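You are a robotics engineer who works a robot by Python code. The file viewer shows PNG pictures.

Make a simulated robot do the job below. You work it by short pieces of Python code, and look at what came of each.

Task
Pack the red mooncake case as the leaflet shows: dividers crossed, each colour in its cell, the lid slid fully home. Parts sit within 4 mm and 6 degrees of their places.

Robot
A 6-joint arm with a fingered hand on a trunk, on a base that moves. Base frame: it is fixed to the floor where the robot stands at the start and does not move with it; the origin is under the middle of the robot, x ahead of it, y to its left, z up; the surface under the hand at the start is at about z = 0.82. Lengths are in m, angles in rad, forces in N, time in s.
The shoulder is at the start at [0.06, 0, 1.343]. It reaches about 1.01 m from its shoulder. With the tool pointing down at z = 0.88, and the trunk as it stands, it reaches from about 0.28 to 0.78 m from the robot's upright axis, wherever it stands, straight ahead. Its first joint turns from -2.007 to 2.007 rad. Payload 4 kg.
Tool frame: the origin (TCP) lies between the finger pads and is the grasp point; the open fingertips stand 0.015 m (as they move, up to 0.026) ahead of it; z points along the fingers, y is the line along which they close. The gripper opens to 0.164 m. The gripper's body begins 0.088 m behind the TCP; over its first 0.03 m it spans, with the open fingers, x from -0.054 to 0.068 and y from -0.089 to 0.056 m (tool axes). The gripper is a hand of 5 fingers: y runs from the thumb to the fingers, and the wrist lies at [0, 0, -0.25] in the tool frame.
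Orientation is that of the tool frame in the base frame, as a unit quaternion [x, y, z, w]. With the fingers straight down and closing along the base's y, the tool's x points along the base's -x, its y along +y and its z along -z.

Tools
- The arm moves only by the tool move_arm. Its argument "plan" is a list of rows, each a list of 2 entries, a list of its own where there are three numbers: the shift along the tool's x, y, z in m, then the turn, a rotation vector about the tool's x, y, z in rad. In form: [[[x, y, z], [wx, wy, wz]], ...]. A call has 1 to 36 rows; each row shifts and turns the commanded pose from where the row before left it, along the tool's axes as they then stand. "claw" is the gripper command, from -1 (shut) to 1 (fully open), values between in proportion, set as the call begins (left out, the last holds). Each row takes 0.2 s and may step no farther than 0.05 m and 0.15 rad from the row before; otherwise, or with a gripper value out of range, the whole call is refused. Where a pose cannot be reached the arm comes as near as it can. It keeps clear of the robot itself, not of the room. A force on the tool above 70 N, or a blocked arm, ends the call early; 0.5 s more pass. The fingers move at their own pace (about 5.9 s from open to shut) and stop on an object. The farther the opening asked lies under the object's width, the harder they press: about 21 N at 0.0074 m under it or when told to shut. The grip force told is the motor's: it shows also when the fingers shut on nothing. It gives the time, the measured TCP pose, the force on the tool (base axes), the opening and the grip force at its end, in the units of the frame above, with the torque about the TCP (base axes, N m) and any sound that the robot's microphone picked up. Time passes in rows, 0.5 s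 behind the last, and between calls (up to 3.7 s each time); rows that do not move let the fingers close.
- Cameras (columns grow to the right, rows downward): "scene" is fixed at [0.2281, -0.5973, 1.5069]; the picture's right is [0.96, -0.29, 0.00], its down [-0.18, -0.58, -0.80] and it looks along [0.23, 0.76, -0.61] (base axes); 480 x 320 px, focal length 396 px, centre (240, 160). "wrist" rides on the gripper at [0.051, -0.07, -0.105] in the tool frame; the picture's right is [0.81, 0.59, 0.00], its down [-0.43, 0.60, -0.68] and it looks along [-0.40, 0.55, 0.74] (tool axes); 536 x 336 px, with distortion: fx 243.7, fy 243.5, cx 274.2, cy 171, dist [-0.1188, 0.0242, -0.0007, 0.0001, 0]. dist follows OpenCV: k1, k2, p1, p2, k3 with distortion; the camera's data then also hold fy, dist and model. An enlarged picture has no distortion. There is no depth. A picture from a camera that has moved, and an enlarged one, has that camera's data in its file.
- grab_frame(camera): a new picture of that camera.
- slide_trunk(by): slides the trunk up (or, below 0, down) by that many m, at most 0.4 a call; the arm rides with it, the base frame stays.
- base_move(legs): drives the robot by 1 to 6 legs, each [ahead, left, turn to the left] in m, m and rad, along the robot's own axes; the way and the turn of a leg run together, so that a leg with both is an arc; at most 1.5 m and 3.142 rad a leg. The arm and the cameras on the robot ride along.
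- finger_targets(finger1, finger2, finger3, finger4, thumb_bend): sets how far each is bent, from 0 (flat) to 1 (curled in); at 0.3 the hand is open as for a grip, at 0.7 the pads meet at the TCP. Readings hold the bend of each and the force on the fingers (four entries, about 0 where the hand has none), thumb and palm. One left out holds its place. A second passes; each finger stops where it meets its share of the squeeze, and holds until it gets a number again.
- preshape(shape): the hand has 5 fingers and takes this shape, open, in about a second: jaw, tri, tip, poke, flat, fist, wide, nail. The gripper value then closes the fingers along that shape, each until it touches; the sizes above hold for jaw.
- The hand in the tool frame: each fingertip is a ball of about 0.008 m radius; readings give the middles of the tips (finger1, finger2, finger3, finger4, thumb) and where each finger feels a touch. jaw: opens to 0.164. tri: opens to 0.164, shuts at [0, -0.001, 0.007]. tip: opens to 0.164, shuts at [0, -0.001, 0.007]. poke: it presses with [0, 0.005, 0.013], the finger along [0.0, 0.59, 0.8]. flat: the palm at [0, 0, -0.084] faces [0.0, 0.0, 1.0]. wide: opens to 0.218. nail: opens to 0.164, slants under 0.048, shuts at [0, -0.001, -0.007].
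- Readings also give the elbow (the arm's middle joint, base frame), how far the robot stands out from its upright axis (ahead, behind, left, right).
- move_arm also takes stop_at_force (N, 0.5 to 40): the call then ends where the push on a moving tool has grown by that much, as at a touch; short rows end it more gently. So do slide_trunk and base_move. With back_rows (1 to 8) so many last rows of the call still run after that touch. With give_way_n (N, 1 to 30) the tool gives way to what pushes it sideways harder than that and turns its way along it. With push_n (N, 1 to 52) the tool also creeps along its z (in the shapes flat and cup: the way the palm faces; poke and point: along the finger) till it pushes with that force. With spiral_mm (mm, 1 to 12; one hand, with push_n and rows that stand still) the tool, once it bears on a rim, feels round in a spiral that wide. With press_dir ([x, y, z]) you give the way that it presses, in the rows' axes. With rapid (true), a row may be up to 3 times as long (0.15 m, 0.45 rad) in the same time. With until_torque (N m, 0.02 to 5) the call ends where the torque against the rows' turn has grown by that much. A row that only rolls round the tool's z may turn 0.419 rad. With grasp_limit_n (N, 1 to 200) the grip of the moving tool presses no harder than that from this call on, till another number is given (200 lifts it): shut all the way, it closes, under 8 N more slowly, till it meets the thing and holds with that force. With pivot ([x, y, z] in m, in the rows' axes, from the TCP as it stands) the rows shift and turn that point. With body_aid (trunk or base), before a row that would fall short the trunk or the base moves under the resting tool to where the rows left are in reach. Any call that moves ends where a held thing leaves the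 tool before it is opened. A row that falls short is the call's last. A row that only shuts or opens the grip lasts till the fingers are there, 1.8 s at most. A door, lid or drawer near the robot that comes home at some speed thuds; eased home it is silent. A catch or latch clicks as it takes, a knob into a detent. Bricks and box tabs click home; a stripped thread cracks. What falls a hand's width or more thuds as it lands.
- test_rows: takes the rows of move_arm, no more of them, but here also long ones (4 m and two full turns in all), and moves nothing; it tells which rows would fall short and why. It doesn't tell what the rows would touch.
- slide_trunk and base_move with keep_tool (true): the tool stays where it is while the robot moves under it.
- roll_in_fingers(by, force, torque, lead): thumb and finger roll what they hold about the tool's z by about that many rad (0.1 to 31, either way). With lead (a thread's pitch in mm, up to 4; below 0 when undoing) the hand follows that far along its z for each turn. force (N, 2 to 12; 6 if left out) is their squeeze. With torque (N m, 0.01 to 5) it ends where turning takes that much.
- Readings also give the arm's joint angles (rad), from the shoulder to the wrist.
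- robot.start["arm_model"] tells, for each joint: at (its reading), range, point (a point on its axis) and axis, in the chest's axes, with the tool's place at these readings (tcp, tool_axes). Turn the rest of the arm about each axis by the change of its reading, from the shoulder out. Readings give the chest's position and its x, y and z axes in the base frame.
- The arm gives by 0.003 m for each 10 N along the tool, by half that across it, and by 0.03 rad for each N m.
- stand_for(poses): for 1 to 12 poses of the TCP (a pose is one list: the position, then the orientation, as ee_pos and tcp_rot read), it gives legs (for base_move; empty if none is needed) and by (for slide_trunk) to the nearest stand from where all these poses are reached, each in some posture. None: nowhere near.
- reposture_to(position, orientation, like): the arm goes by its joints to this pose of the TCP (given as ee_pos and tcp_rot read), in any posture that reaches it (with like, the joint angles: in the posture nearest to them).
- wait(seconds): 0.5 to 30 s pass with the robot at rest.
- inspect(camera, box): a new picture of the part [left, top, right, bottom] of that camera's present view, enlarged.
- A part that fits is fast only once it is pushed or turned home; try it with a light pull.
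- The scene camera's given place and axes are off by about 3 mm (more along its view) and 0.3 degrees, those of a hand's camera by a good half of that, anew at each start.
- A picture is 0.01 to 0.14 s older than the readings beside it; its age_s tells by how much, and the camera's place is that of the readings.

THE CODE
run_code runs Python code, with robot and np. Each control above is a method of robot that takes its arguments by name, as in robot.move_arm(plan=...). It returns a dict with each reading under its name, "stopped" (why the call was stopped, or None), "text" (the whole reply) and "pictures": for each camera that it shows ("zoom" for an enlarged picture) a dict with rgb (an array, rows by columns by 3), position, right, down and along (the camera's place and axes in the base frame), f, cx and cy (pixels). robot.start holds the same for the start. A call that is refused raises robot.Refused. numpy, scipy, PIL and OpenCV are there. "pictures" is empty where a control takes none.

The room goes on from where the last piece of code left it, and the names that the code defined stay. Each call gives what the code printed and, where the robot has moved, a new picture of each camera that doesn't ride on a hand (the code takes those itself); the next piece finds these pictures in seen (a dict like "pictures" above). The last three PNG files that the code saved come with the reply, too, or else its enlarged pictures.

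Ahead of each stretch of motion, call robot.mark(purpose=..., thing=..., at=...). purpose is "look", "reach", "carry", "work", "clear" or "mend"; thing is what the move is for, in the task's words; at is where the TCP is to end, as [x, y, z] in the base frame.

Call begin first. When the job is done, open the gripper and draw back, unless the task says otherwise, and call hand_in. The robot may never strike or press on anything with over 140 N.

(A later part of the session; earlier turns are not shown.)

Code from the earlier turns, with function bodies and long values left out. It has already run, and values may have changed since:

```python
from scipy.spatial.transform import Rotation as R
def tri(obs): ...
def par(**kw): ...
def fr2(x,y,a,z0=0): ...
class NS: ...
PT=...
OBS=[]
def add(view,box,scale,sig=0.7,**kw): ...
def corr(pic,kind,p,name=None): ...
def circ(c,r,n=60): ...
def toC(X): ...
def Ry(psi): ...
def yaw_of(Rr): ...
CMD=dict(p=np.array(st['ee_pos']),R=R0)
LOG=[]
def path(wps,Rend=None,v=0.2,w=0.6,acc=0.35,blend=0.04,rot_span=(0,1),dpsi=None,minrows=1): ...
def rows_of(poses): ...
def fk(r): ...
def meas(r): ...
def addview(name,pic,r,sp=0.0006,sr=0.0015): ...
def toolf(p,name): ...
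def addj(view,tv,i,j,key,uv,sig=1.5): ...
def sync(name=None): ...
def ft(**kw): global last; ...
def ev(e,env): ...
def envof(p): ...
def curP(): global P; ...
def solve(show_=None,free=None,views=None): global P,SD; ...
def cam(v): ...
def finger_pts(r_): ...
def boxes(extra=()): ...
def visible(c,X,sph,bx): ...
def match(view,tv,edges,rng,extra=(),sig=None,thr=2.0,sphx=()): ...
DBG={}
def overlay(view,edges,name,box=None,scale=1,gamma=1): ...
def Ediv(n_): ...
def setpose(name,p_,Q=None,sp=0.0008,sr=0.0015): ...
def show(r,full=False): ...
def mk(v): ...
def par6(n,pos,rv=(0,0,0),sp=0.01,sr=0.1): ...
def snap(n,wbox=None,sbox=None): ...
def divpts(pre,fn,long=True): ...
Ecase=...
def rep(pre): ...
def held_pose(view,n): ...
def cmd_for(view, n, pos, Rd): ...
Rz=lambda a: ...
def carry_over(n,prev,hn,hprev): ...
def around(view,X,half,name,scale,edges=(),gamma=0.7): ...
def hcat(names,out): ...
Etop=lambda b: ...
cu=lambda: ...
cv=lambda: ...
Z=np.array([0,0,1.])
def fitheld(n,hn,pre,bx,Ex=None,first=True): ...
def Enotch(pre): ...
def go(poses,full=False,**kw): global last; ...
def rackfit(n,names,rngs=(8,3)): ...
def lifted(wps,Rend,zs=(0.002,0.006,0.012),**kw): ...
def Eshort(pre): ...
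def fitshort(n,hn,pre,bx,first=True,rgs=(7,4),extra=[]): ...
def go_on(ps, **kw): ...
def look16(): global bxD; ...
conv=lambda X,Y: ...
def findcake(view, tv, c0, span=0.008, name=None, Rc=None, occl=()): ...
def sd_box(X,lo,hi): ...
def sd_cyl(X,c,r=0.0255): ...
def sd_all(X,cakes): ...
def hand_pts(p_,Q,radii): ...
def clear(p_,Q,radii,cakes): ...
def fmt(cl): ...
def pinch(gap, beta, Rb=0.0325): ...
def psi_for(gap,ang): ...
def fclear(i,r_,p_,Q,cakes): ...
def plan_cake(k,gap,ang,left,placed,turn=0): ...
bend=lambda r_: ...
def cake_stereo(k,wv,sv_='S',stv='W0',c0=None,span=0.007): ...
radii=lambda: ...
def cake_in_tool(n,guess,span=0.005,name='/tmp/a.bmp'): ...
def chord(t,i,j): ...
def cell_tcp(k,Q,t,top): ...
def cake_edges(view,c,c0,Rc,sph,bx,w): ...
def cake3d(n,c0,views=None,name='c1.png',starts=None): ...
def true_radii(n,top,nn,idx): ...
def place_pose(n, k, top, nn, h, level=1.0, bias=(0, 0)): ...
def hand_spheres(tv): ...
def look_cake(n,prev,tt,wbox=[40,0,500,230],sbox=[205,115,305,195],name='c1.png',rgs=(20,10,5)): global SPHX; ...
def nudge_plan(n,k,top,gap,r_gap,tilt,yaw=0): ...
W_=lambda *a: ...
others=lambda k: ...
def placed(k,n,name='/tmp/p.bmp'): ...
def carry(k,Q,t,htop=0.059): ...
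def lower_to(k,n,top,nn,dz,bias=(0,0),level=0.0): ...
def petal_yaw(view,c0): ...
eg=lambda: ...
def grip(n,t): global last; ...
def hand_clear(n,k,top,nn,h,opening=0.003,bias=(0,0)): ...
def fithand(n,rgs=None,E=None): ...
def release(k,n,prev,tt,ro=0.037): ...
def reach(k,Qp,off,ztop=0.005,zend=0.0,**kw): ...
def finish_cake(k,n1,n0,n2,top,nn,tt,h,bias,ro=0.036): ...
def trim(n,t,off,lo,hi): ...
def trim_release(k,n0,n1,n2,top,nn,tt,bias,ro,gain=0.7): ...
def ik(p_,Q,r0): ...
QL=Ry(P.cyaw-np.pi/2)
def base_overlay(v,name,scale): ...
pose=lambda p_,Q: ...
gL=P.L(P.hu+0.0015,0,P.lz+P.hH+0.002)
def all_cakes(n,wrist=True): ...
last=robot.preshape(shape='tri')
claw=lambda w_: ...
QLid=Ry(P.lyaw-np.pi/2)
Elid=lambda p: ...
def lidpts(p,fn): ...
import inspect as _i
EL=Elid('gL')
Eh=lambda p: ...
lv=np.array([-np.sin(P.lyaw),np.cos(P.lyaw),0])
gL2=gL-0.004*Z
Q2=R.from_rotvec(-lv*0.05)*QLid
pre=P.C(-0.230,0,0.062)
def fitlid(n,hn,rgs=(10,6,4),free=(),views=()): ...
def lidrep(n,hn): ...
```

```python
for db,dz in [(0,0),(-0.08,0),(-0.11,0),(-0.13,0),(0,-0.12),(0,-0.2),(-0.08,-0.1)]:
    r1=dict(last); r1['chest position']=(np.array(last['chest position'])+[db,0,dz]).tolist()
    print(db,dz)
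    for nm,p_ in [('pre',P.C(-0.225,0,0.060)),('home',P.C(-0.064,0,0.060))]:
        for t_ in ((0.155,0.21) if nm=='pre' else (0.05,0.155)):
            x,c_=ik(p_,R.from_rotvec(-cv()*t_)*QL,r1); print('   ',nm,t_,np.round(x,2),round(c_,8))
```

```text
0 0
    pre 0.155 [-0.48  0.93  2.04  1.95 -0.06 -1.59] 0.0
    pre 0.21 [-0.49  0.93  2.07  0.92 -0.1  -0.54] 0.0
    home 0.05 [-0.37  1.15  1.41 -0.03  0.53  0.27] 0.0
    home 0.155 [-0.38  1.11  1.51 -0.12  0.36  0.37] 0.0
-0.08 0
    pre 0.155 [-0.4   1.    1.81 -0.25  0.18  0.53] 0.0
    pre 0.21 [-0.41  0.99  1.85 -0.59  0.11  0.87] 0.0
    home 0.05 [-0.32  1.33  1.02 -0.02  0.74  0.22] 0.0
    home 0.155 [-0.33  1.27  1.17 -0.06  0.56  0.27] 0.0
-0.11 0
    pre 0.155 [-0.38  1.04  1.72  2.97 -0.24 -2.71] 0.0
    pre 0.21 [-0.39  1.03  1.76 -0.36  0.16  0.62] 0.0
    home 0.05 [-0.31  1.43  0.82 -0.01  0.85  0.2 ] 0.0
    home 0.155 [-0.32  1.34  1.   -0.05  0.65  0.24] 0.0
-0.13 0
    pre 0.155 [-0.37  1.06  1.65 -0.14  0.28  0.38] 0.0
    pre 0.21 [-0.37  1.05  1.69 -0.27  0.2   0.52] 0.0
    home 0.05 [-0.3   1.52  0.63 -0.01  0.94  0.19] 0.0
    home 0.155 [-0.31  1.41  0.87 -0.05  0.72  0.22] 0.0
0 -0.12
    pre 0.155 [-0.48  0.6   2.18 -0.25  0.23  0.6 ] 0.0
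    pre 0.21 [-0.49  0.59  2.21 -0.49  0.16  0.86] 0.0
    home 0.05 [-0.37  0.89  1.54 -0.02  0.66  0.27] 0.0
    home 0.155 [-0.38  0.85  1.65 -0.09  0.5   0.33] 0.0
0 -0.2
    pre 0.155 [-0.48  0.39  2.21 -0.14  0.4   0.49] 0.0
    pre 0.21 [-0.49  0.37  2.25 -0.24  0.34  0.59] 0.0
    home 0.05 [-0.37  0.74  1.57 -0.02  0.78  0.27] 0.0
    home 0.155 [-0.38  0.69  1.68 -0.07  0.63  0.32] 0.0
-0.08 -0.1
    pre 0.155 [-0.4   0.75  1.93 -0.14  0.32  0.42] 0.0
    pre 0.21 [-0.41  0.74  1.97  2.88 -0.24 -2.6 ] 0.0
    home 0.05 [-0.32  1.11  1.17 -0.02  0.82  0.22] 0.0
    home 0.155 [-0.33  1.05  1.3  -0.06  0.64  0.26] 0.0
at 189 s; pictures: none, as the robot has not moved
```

```python
for c_,r_ in LOG[-11:]:
    print(r_['time'],r_['robot x, y, heading'],r_['ee_pos'],r_['stopped'], r_['text'][:120].replace('\n',' | '))
```

```text
166.5 [-0.0002, -0.0015, 0.003] [0.4345, 0.2932, 0.8748] None time: 166.5 | ee_pos: [0.4345, 0.2932, 0.8748] | tcp_rot: [0.743, 0.67, 0.0, 0.001] | force: [0.1, 0.4, -0.2] | ft_torque: [-0.0
167.7 [-0.0002, -0.0015, 0.003] [0.4345, 0.2931, 0.875] None time: 167.7 | ee_pos: [0.4345, 0.2931, 0.875] | tcp_rot: [0.743, 0.67, 0.0, 0.001] | force: [-0.1, -0.1, -0.8] | mean force: [-0
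169.2 [-0.0002, -0.0015, 0.003] [0.4354, 0.2935, 0.936] None time: 169.2 | ee_pos: [0.4354, 0.2935, 0.936] | tcp_rot: [0.743, 0.67, 0.0, 0.0] | force: [-0.5, 0.1, -0.4] | ft_torque: [-0.01,
173.9 [-0.2058, -0.0002, 0.002] [0.43, 0.2961, 0.9342] None time: 173.9 | ee_pos: [0.43, 0.2961, 0.9342] | tcp_rot: [0.74, 0.672, -0.001, 0.0] | force: [-0.7, 1.3, 0.4] | ft_torque: [0.0, 
174.8 [-0.2057, -0.0002, 0.002] [0.4298, 0.2963, 0.9345] None time: 174.8 | ee_pos: [0.4298, 0.2963, 0.9345] | tcp_rot: [0.74, 0.672, 0.0, 0.001] | force: [0.7, 0.2, 1.4] | ft_torque: [0.02,
180.3 [-0.2057, -0.0002, 0.002] [0.4388, -0.1417, 0.8797] None time: 180.3 | ee_pos: [0.4388, -0.1417, 0.8797] | tcp_rot: [0.669, 0.744, 0.001, -0.002] | force: [0.0, 0.0, -1.0] | ft_torque: 
181.3 [-0.2057, -0.0002, 0.002] [0.4393, -0.1421, 0.8573] None time: 181.3 | ee_pos: [0.4393, -0.1421, 0.8573] | tcp_rot: [0.669, 0.744, 0.001, -0.002] | force: [-0.4, 0.1, -0.3] | ft_torque:
182.6 [-0.2057, -0.0002, 0.002] [0.4412, -0.1422, 0.8567] None time: 182.6 | ee_pos: [0.4412, -0.1422, 0.8567] | tcp_rot: [0.669, 0.744, 0.001, -0.002] | force: [-0.1, 0.4, 0.5] | mean force:
184.7 [-0.2057, -0.0002, 0.002] [0.44, -0.142, 0.8535] None time: 184.7 | ee_pos: [0.44, -0.142, 0.8535] | tcp_rot: [0.669, 0.743, 0.018, 0.015] | force: [-1.3, 0.2, -0.4] | ft_torque: [-0
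186.8 [-0.2058, -0.0002, 0.002] [0.4393, -0.1406, 0.8531] None time: 186.8 | ee_pos: [0.4393, -0.1406, 0.8531] | tcp_rot: [0.669, 0.743, 0.02, 0.017] | force: [-0.6, 1.5, -0.1] | mean force: 
188.7 [-0.2057, -0.0002, 0.002] [0.4347, -0.1424, 0.8912] None time: 188.7 | ee_pos: [0.4347, -0.1424, 0.8912] | tcp_rot: [0.669, 0.743, 0.018, 0.015] | force: [0.0, 0.0, -1.6] | ft_torque: [
at 189 s; pictures: none, as the robot has not moved
```

```python
robot.mark(purpose='carry',thing='lid',at=pre.tolist())
last=robot.slide_trunk(by=-0.17,keep_tool=True); show(last,True)
snap('65',[40,0,500,300],[235,200,385,318])
carry_over('65','64','hL2','hL')
fitlid('65','hL2',rgs=(16,10,6,4))
overlay('W65',Elid('h65')+Eh('h65'),'a.png',scale=0.55); overlay('S65',Elid('h65')+Eh('h65'), 'b.png',scale=1.5)
```

```text
t 191.8 stop None pos [0.4346, -0.1423, 0.8926] err [-0.6  1.1 -1.4] rot err [ 1.4  3.3 -4.8] F [-0.6, 0.5, -1.1] T [0.01, 0.05, 0.05] gap 0.0197 grip 20.7
  bend [0.23, 0.7, 0.7, 0.27, 0.63] ff [0.0, 15.8, 12.0, 0.0, 16.1, 0.0] r,z [(98.8, 3.6), (10.1, 5.1), (10.2, 5.2), (93.6, 4.7), (19.1, 3.8)] {'touch': [None, [0.0046, 0.0053, 0.0052], [-0.0032, 0.0051, 0.0055], None, [0.0004, -0.0146, 0.005]]}
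time: 191.8
ee_pos: [0.4346, -0.1423, 0.8926]
tcp_rot: [0.669, 0.743, 0.018, 0.015]
force: [-0.6, 0.5, -1.1]
ft_torque: [0.01, 0.05, 0.05]
finger_gap: 0.0197
finger_force: 20.7
shape: tri
bend: [0.23, 0.7, 0.7, 0.27, 0.63]
finger forces: [0.0, 15.8, 12.0, 0.0, 16.1, 0.0]
fingertips: [[0.0936, -0.0315, 0.0036], [0.0066, 0.0076, 0.0051], [-0.0062, 0.0081, 0.0052], [-0.0889, -0.0294, 0.0047], [0.0005, -0.0191, 0.0038]]
touch: [-, [0.0046, 0.0053, 0.0052], [-0.0032, 0.0051, 0.0055], -, [0.0004, -0.0146, 0.005]]
joint angles: [0.255, 0.756, 0.0, 1.604, 0.026, 0.738, -0.374]
elbow: [0.1172, -0.0695, 1.4029]
trunk travel left (down, up): [-0.701, 0.289]
robot x, y, heading: [-0.2057, -0.0002, 0.002]
stands out: [0.69, 0.311, 0.308, 0.308]
chest position: [-0.2023, -0.0001, 1.1735]
chest axes: [[1.0, 0.0061, -0.002], [-0.0061, 1.0, -0.0003], [0.002, 0.0003, 1.0]]
W65_x=-0.5(0.4) W65_y=-0.3(0.8) W65_z=-0.6(0.8) W65_rx=-0.0(1.4) W65_ry=0.5(1.4) W65_rz=0.2(1.2) hL2_x=0.4(0.5) hL2_y=56.7(0.4) hL2_z=20.2(0.5) hL2_rx=143.6(2.4) hL2_ry=-3.2(2.9) hL2_rz=-16.4(2.0)
rms  0.47 24 [] []
lid rot in case frame (mrad) [-1.  97.4 -0.3]
nL [  40.  -258.4   45.2] nR [  40.  -462.6   45.4] BL [  36.1 -254.4   46.6] BR [  36.1 -466.5   46.8] BLb [  35.7 -254.4   41.8] BRb [  35.6 -466.6   42.1] FL [-107.1 -254.3   60.6] FR [-107.1 -466.5   60.8]
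at 192 s; pictures: scene, a.png, b.png
```

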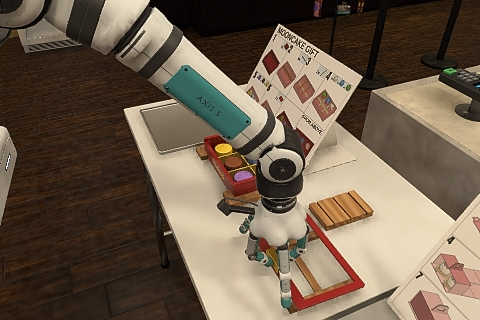

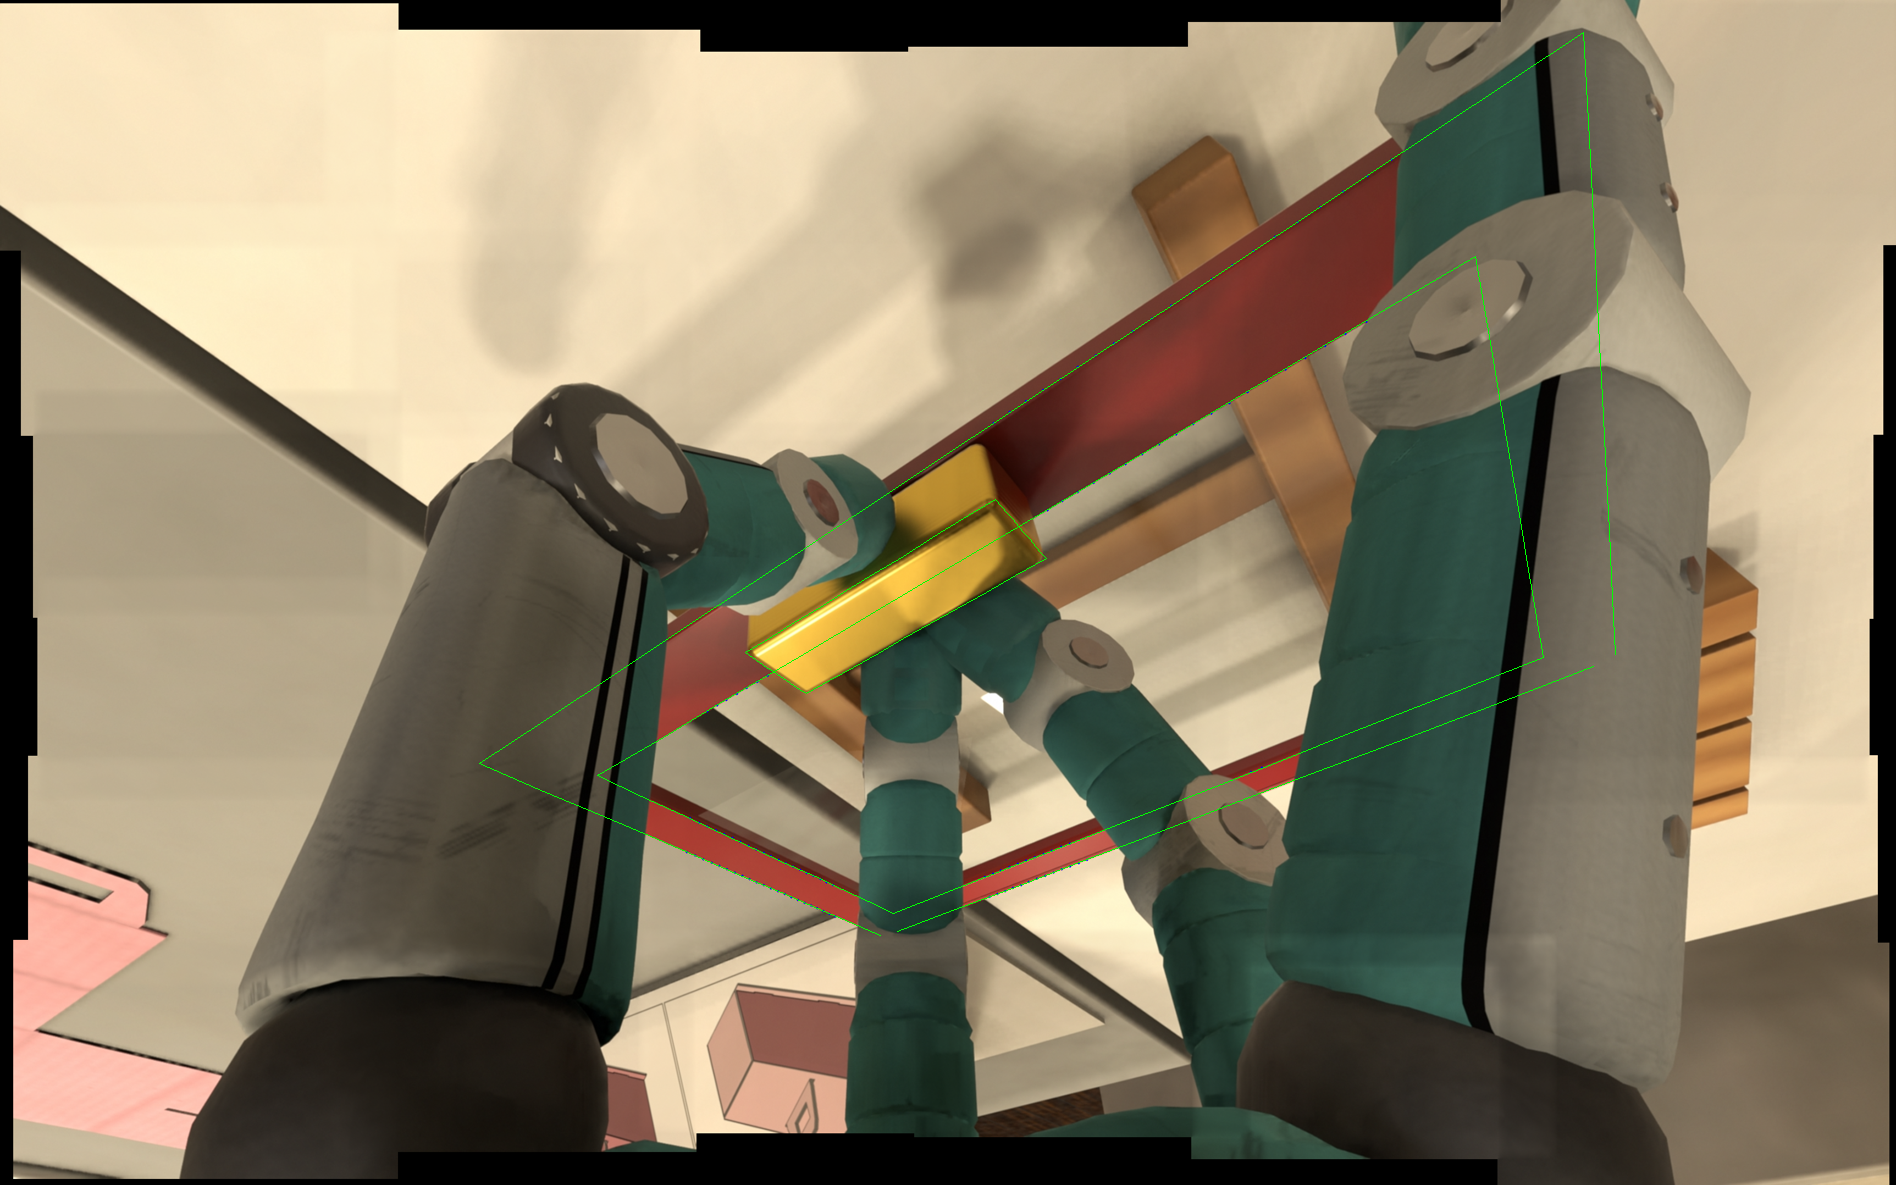

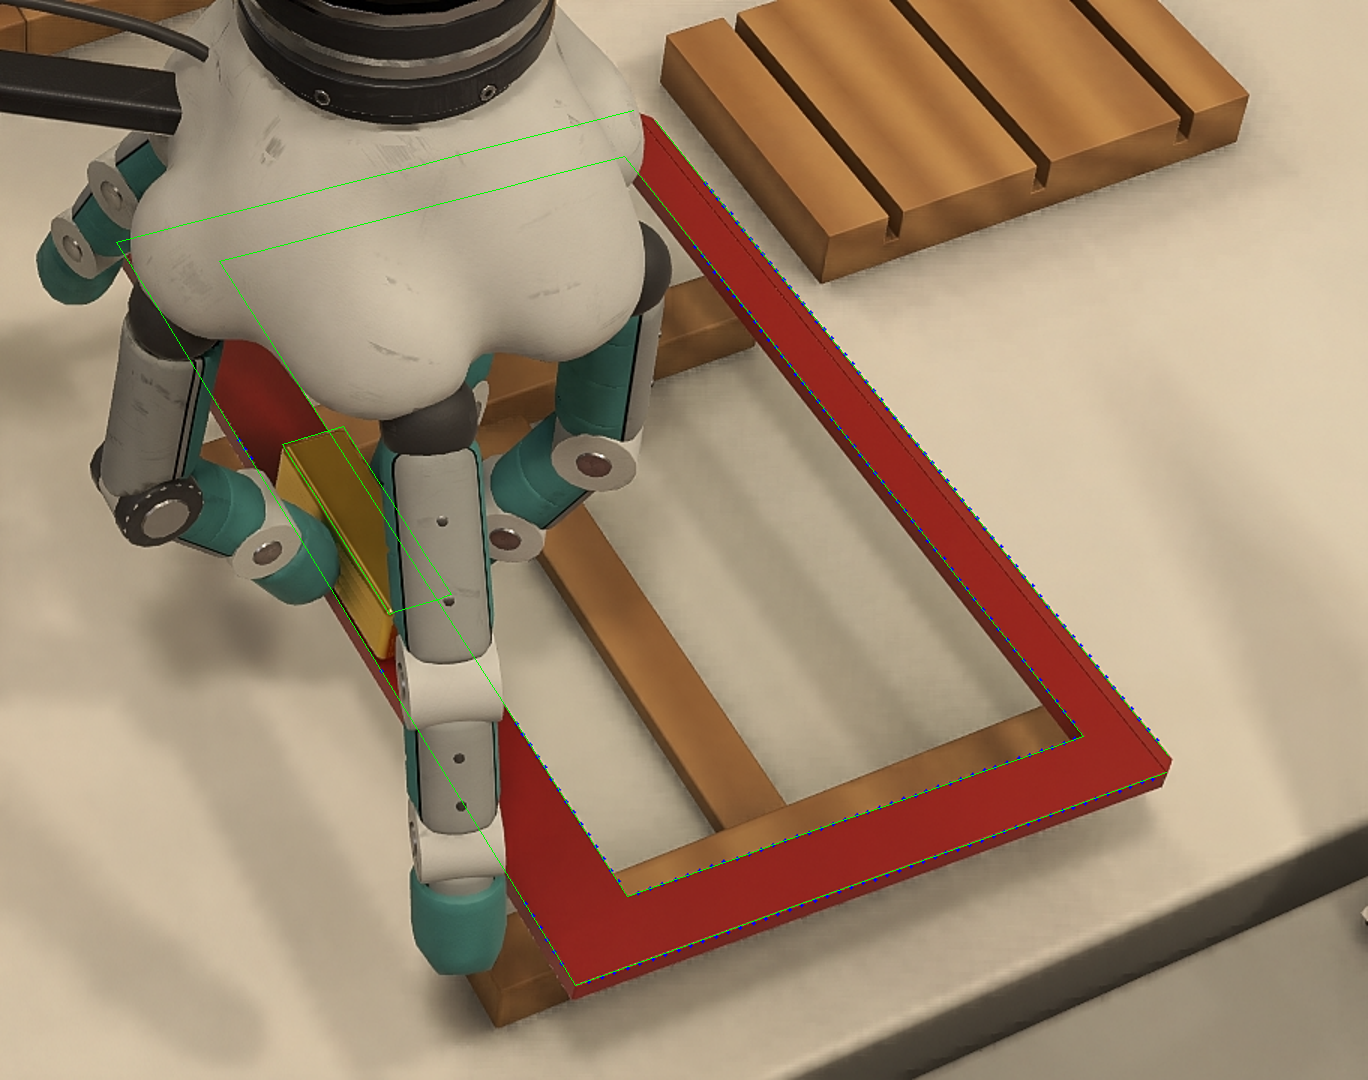

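```python
pp,QQ=cmd_for('W65','hL2',P.C(-P.cD-0.076-0.012,0,0.0488),Rz(P.cyaw))
print(np.round(toC(pp),4),np.round(toC(CMD['p']),4))
xx=toC(pp)[0]
ps=path([P.C(-0.15,-0.28,0.088),P.C(xx,-0.09,0.088),pp],QQ,v=0.12,acc=0.12,blend=0.07,rot_span=(0,0.4))
# clearance check of lid corners against the case
o0,Q0=held_pose('W65','hL2'); env=envof(P)
loc={k:CMD['R'].inv().apply(ev('h65'+k,env)-CMD['p']) for k in ['BLb','BRb','nL']}
for p_,Q_ in ps: print({k:np.round(np.array(toC(p_+Q_.apply(v_)))*1000).tolist() for k,v_ in loc.items()})
print(robot.test_rows(plan=rows_of(ps))['text'])
```

```text
[-0.2229  0.0007  0.0613] [-0.0925 -0.3597  0.0719]
{'BLb': [34.0, -253.0, 42.0], 'BRb': [34.0, -465.0, 43.0], 'nL': [39.0, -257.0, 46.0]}
{'BLb': [30.0, -247.0, 44.0], 'BRb': [30.0, -459.0, 44.0], 'nL': [35.0, -251.0, 47.0]}
{'BLb': [24.0, -238.0, 46.0], 'BRb': [24.0, -450.0, 46.0], 'nL': [28.0, -242.0, 50.0]}
{'BLb': [15.0, -225.0, 50.0], 'BRb': [15.0, -437.0, 50.0], 'nL': [19.0, -229.0, 53.0]}
{'BLb': [4.0, -209.0, 55.0], 'BRb': [4.0, -421.0, 55.0], 'nL': [8.0, -213.0, 59.0]}
{'BLb': [-8.0, -189.0, 60.0], 'BRb': [-8.0, -401.0, 60.0], 'nL': [-4.0, -193.0, 64.0]}
{'BLb': [-19.0, -169.0, 65.0], 'BRb': [-19.0, -381.0, 65.0], 'nL': [-15.0, -173.0, 68.0]}
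{'BLb': [-29.0, -148.0, 68.0], 'BRb': [-29.0, -360.0, 68.0], 'nL': [-25.0, -152.0, 72.0]}
{'BLb': [-38.0, -126.0, 70.0], 'BRb': [-38.0, -338.0, 70.0], 'nL': [-34.0, -130.0, 74.0]}
{'BLb': [-47.0, -104.0, 71.0], 'BRb': [-47.0, -317.0, 71.0], 'nL': [-43.0, -108.0, 74.0]}
{'BLb': [-55.0, -83.0, 71.0], 'BRb': [-55.0, -295.0, 71.0], 'nL': [-51.0, -87.0, 74.0]}
{'BLb': [-63.0, -61.0, 71.0], 'BRb': [-63.0, -273.0, 71.0], 'nL': [-59.0, -65.0, 74.0]}
{'BLb': [-72.0, -39.0, 71.0], 'BRb': [-72.0, -251.0, 71.0], 'nL': [-68.0, -43.0, 74.0]}
{'BLb': [-79.0, -17.0, 70.0], 'BRb': [-79.0, -229.0, 70.0], 'nL': [-75.0, -21.0, 73.0]}
{'BLb': [-85.0, 6.0, 68.0], 'BRb': [-85.0, -206.0, 68.0], 'nL': [-81.0, 2.0, 72.0]}
{'BLb': [-90.0, 29.0, 65.0], 'BRb': [-90.0, -184.0, 65.0], 'nL': [-86.0, 25.0, 68.0]}
{'BLb': [-92.0, 51.0, 60.0], 'BRb': [-92.0, -161.0, 60.0], 'nL': [-88.0, 47.0, 64.0]}
{'BLb': [-92.0, 71.0, 54.0], 'BRb': [-92.0, -141.0, 54.0], 'nL': [-88.0, 67.0, 58.0]}
{'BLb': [-92.0, 86.0, 50.0], 'BRb': [-92.0, -126.0, 50.0], 'nL': [-88.0, 82.0, 54.0]}
{'BLb': [-92.0, 97.0, 47.0], 'BRb': [-92.0, -115.0, 47.0], 'nL': [-88.0, 93.0, 50.0]}
{'BLb': [-92.0, 104.0, 45.0], 'BRb': [-92.0, -108.0, 45.0], 'nL': [-88.0, 100.0, 48.0]}
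{'BLb': [-92.0, 106.0, 44.0], 'BRb': [-92.0, -106.0, 44.0], 'nL': [-88.0, 102.0, 48.0]}
every row is in reach
fingertips at the last pose, as now bent (base frame): [[0.222, 0.289, 0.873], [0.27, 0.206, 0.878], [0.271, 0.194, 0.878], [0.244, 0.108, 0.872], [0.244, 0.197, 0.875]]
at 192 s; pictures: scene
```

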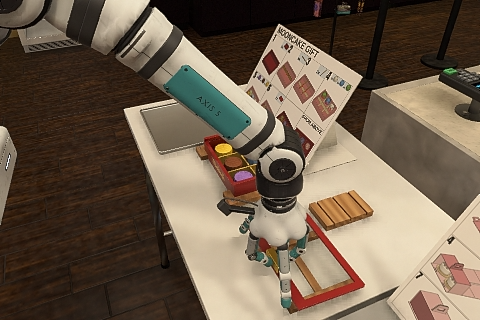

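```python
robot.mark(purpose='carry',thing='lid',at=pp.tolist())
go(ps,full=True)
snap('66',[40,0,536,336],[120,110,305,235])
carry_over('66','65','hL3','hL2'); lidpts('h66','H("W66","hL3"')
overlay('W66',Elid('h66')+Ecase,'a.png',scale=0.5); overlay('S66',Elid('h66')+Ecase, 'b.png',scale=1.5)
```

```text
t 197.2 stop None pos [0.2619, 0.1984, 0.8805] err [ 0.1 -0.1 -3. ] rot err [ 5.6 -1.2 -3.1] F [0.6, -0.4, -0.7] T [0.05, 0.1, 0.0] gap 0.0192 grip 21.2
  bend [0.23, 0.7, 0.7, 0.27, 0.63] ff [0.0, 15.8, 0.0, 0.0, 15.9, 0.0] r,z [(98.8, 3.6), (8.2, 5.1), (10.2, 5.2), (93.6, 4.7), (18.8, 5.9)] {'touch': [None, [0.0033, 0.0044, 0.0038], None, None, [0.0003, -0.0139, 0.0051]]}
time: 197.2
ee_pos: [0.2619, 0.1984, 0.8805]
tcp_rot: [0.667, 0.742, 0.058, 0.047]
force: [0.6, -0.4, -0.7]
ft_torque: [0.05, 0.1, 0.0]
finger_gap: 0.0192
finger_force: 21.2
shape: tri
bend: [0.23, 0.7, 0.7, 0.27, 0.63]
finger forces: [0.0, 15.8, 0.0, 0.0, 15.9, 0.0]
fingertips: [[0.0936, -0.0315, 0.0036], [0.005, 0.0065, 0.0051], [-0.0062, 0.0081, 0.0052], [-0.0889, -0.0294, 0.0047], [-0.0003, -0.0188, 0.0059]]
touch: [-, [0.0033, 0.0044, 0.0038], -, -, [0.0003, -0.0139, 0.0051]]
joint angles: [-0.473, 0.471, 0.0, 2.194, -0.14, 0.337, 0.501]
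elbow: [0.0308, 0.0903, 1.4702]
joints allow a turn about the tool's z of: [2.443, -3.491]
trunk travel left (down, up): [-0.701, 0.289]
robot x, y, heading: [-0.2057, -0.0002, 0.002]
stands out: [0.513, 0.311, 0.308, 0.308]
chest position: [-0.2021, 0.0016, 1.1735]
chest axes: [[1.0, 0.0061, -0.0012], [-0.0061, 1.0, -0.0016], [0.0012, 0.0016, 1.0]]
at 197 s; pictures: scene, a.png
```

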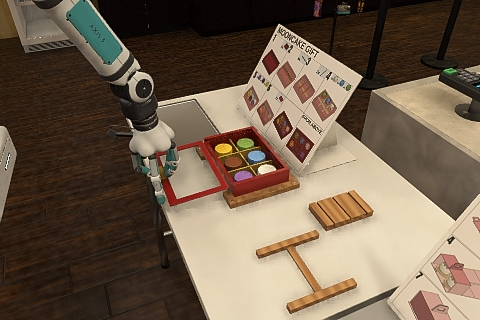

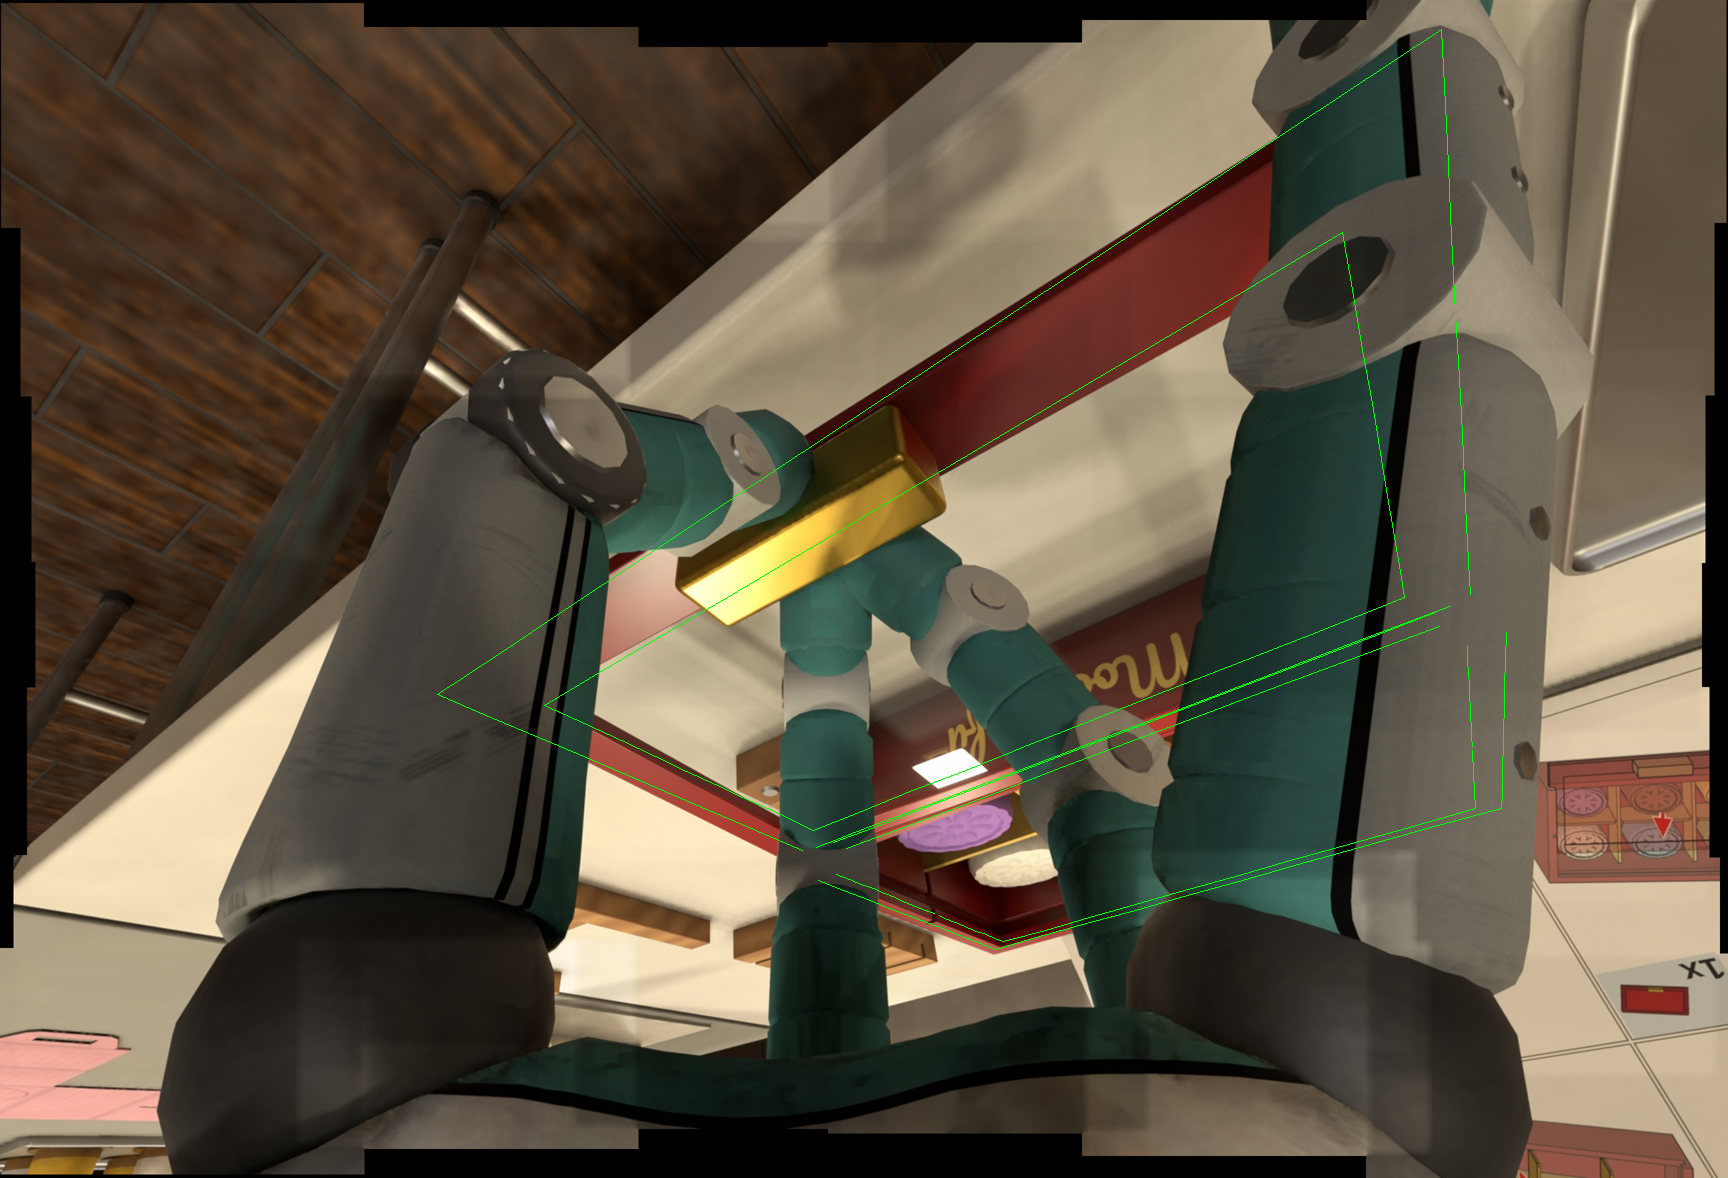

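```python
def fitlid2(n,hn,rgs=(14,8,5,4)):
    bx=lidpts('h'+n,'H("W%s","%s"'%(n,hn)); E=Elid('h'+n)
    for rg in rgs:
        match('W'+n,'W'+n,E+Ecase,rg,bx,sig=1.5); match('S'+n,'W'+n,E,max(3,rg*.7),bx)
        solve([hn+'_','W'+n+'_'] if rg==rgs[-1] else False,free=[hn+'_','W'+n+'_'],views=['W'+n,'S'+n])
    lidrep(n,hn)
P.W66_z=-0.002; curP()
fitlid2('66','hL3')
overlay('W66',Elid('h66')+Ecase,'a.png',box=[1100,1100,2500,2000],scale=1.3,gamma=0.7); overlay('S66',Elid('h66')+Ecase, 'b.png',scale=1.5,gamma=0.7); overlay('S66',[], 'c.png',box=[420,100,820,560],scale=3,gamma=0.6)
```

```text
W66_x=1.3(0.4) W66_y=1.3(0.7) W66_z=-1.0(0.7) W66_rx=0.9(1.5) W66_ry=4.8(1.7) W66_rz=0.9(1.3) hL3_x=-0.4(0.5) hL3_y=56.4(0.4) hL3_z=21.6(0.5) hL3_rx=95.9(3.4) hL3_ry=6.0(2.0) hL3_rz=13.1(1.7)
rms  1.05 32 [] []
lid rot in case frame (mrad) [ 15.6 -48.7 -26.9]
nL [-84.4 100.9  51. ] nR [ -89.8 -103.2   47.7] BL [-88.4 105.   51.9] BR [ -94.  -107.1   48.4] BLb [-88.1 105.   47.1] BRb [ -93.7 -107.    43.7] FL [-232.   108.9   44.9] FR [-237.6 -103.2   41.5]
at 197 s; pictures: a.png, c.png
```

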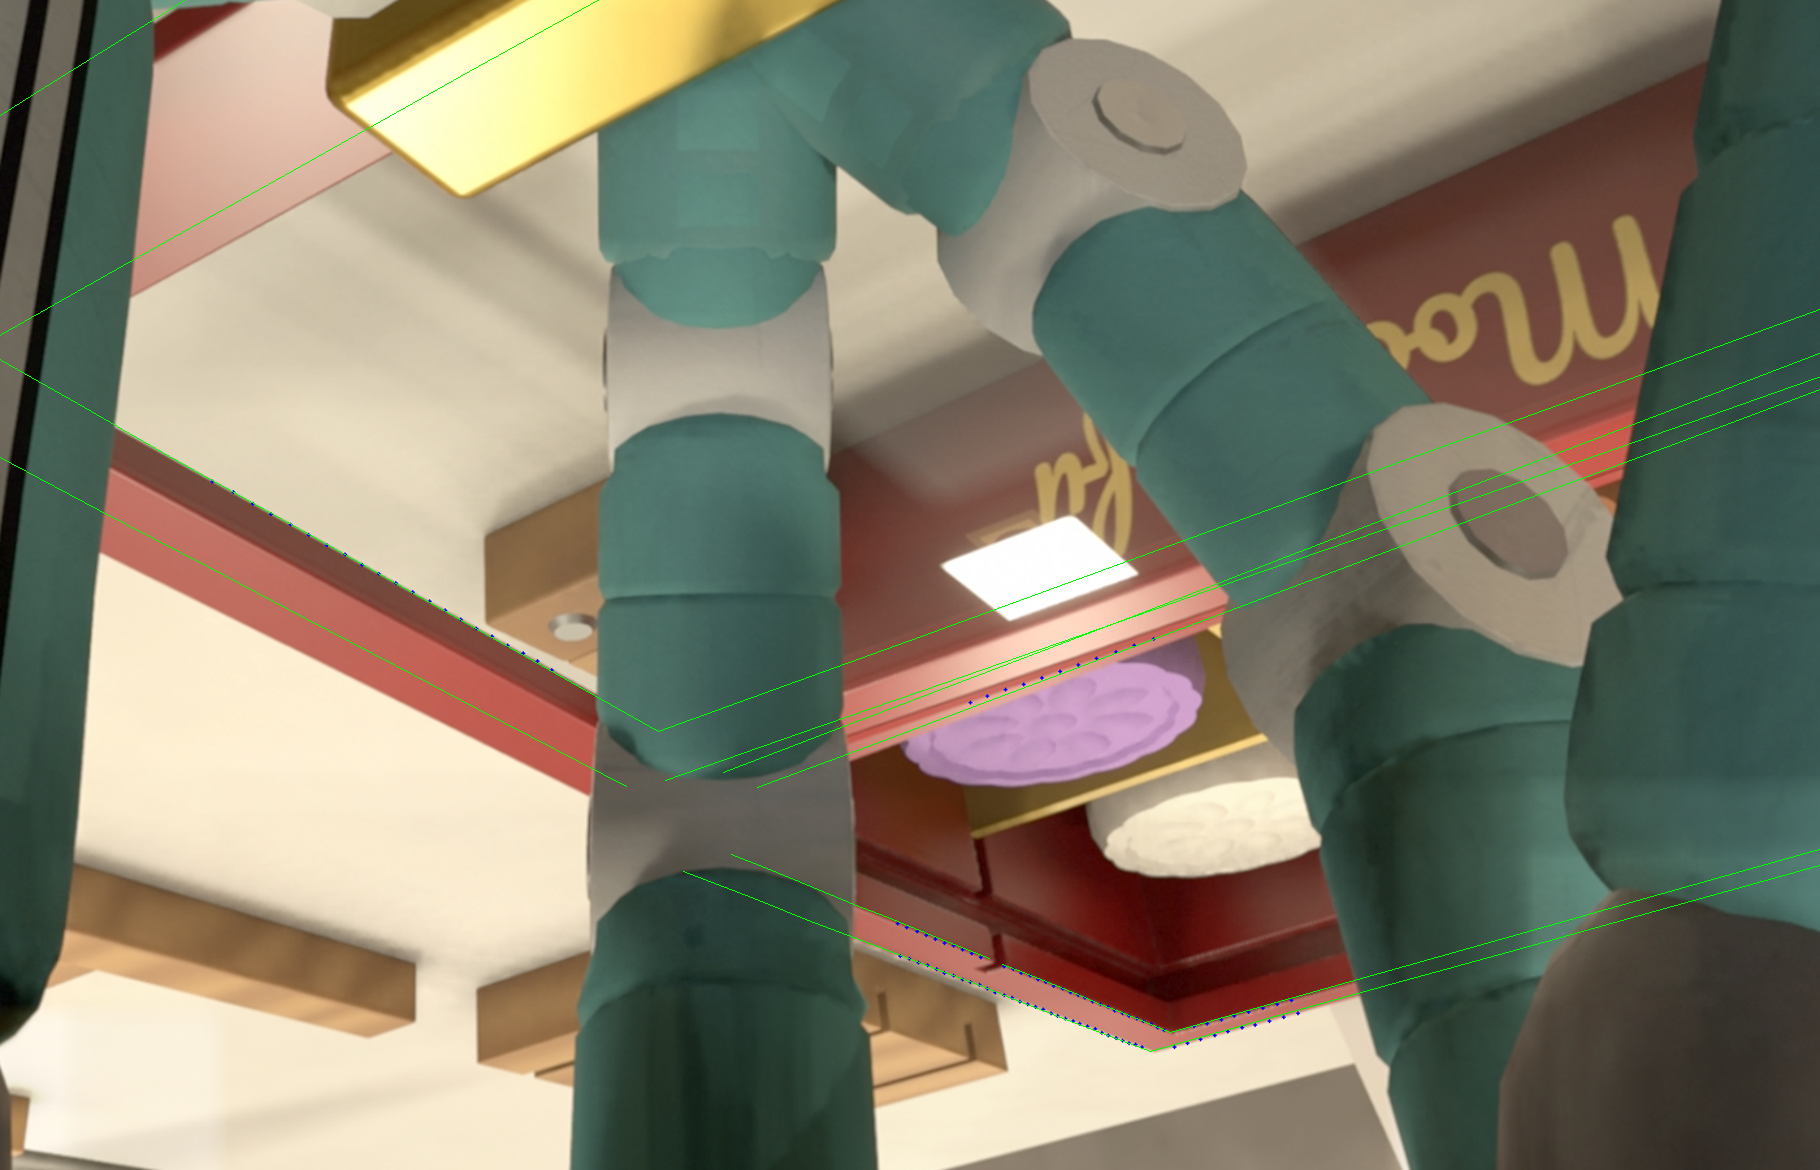

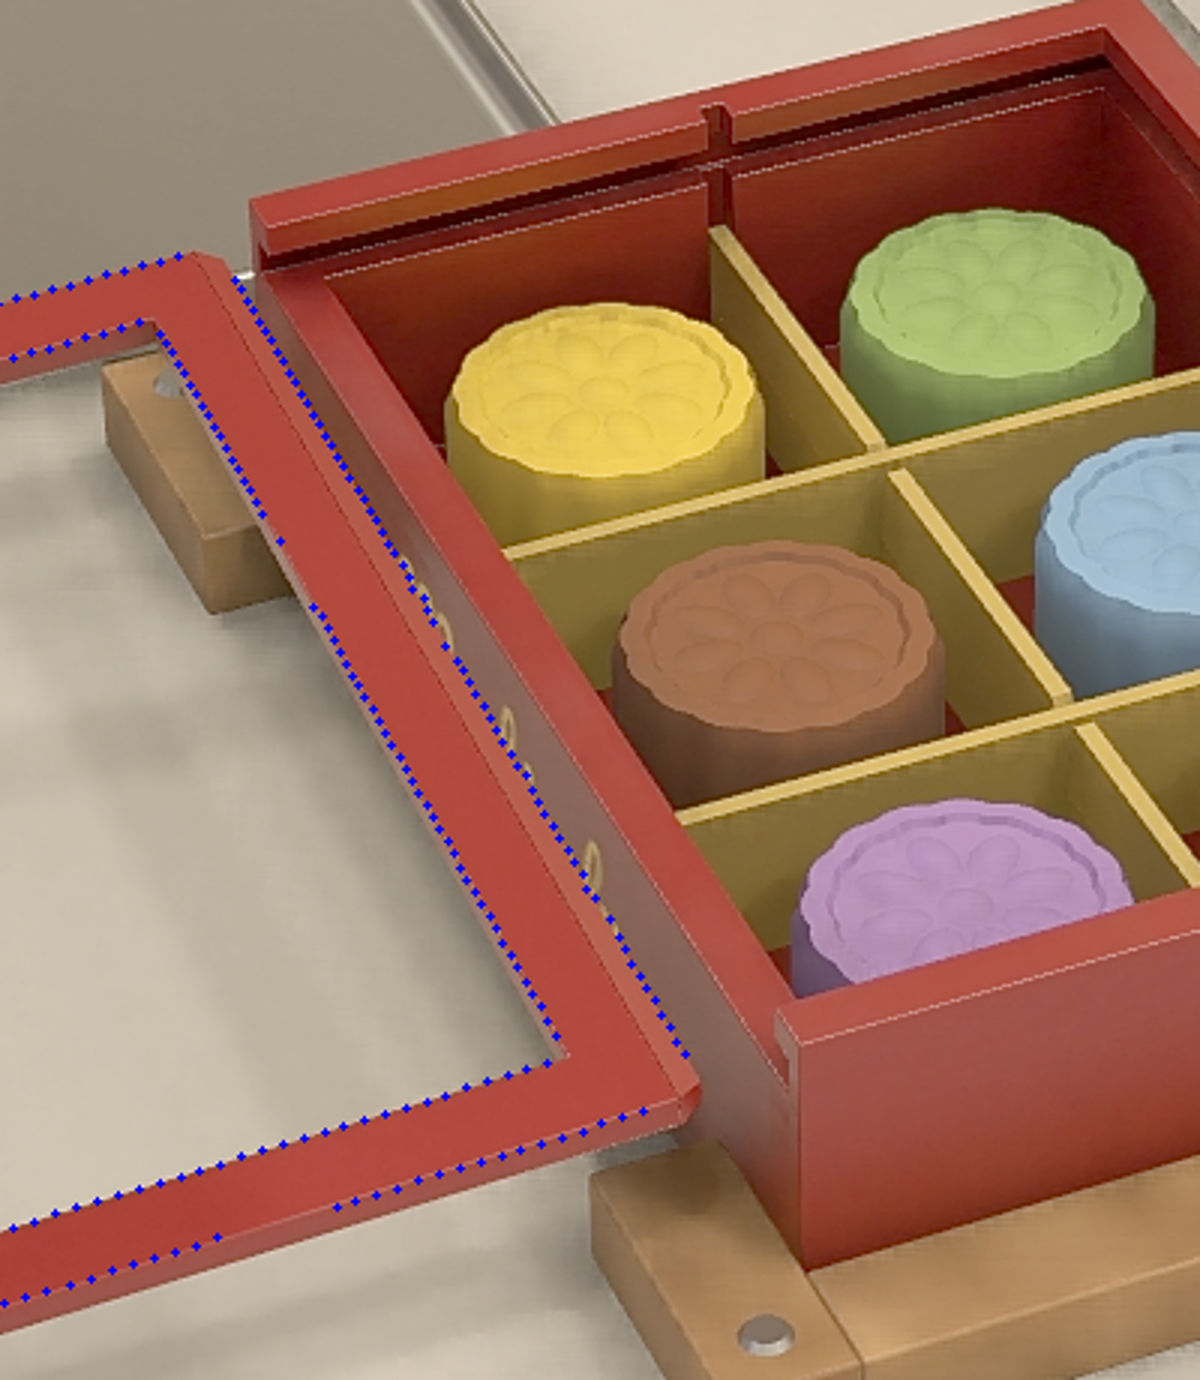

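```python
DBG['S66']=[]; DBG['W66']=[]
overlay('S66',[], 'a.png',box=[180,380,480,640],scale=5,gamma=0.6)
overlay('S66',[], 'b.png',box=[450,150,560,230],scale=12,gamma=0.6)
overlay('S66',[], 'c.png',box=[595,415,705,495],scale=12,gamma=0.6)
print(Ecase,{k:PT[k] for e in Ecase for k in e})
```

```text
Traceback (most recent call last):
  File "code115", line 6, in <module>
    print(Ecase,{k:PT[k] for e in Ecase for k in e})
                   ~~^^^
KeyError: 'C(-sw,-cL+cw,cH)'
at 197 s; pictures: a.png, b.png, c.png
```

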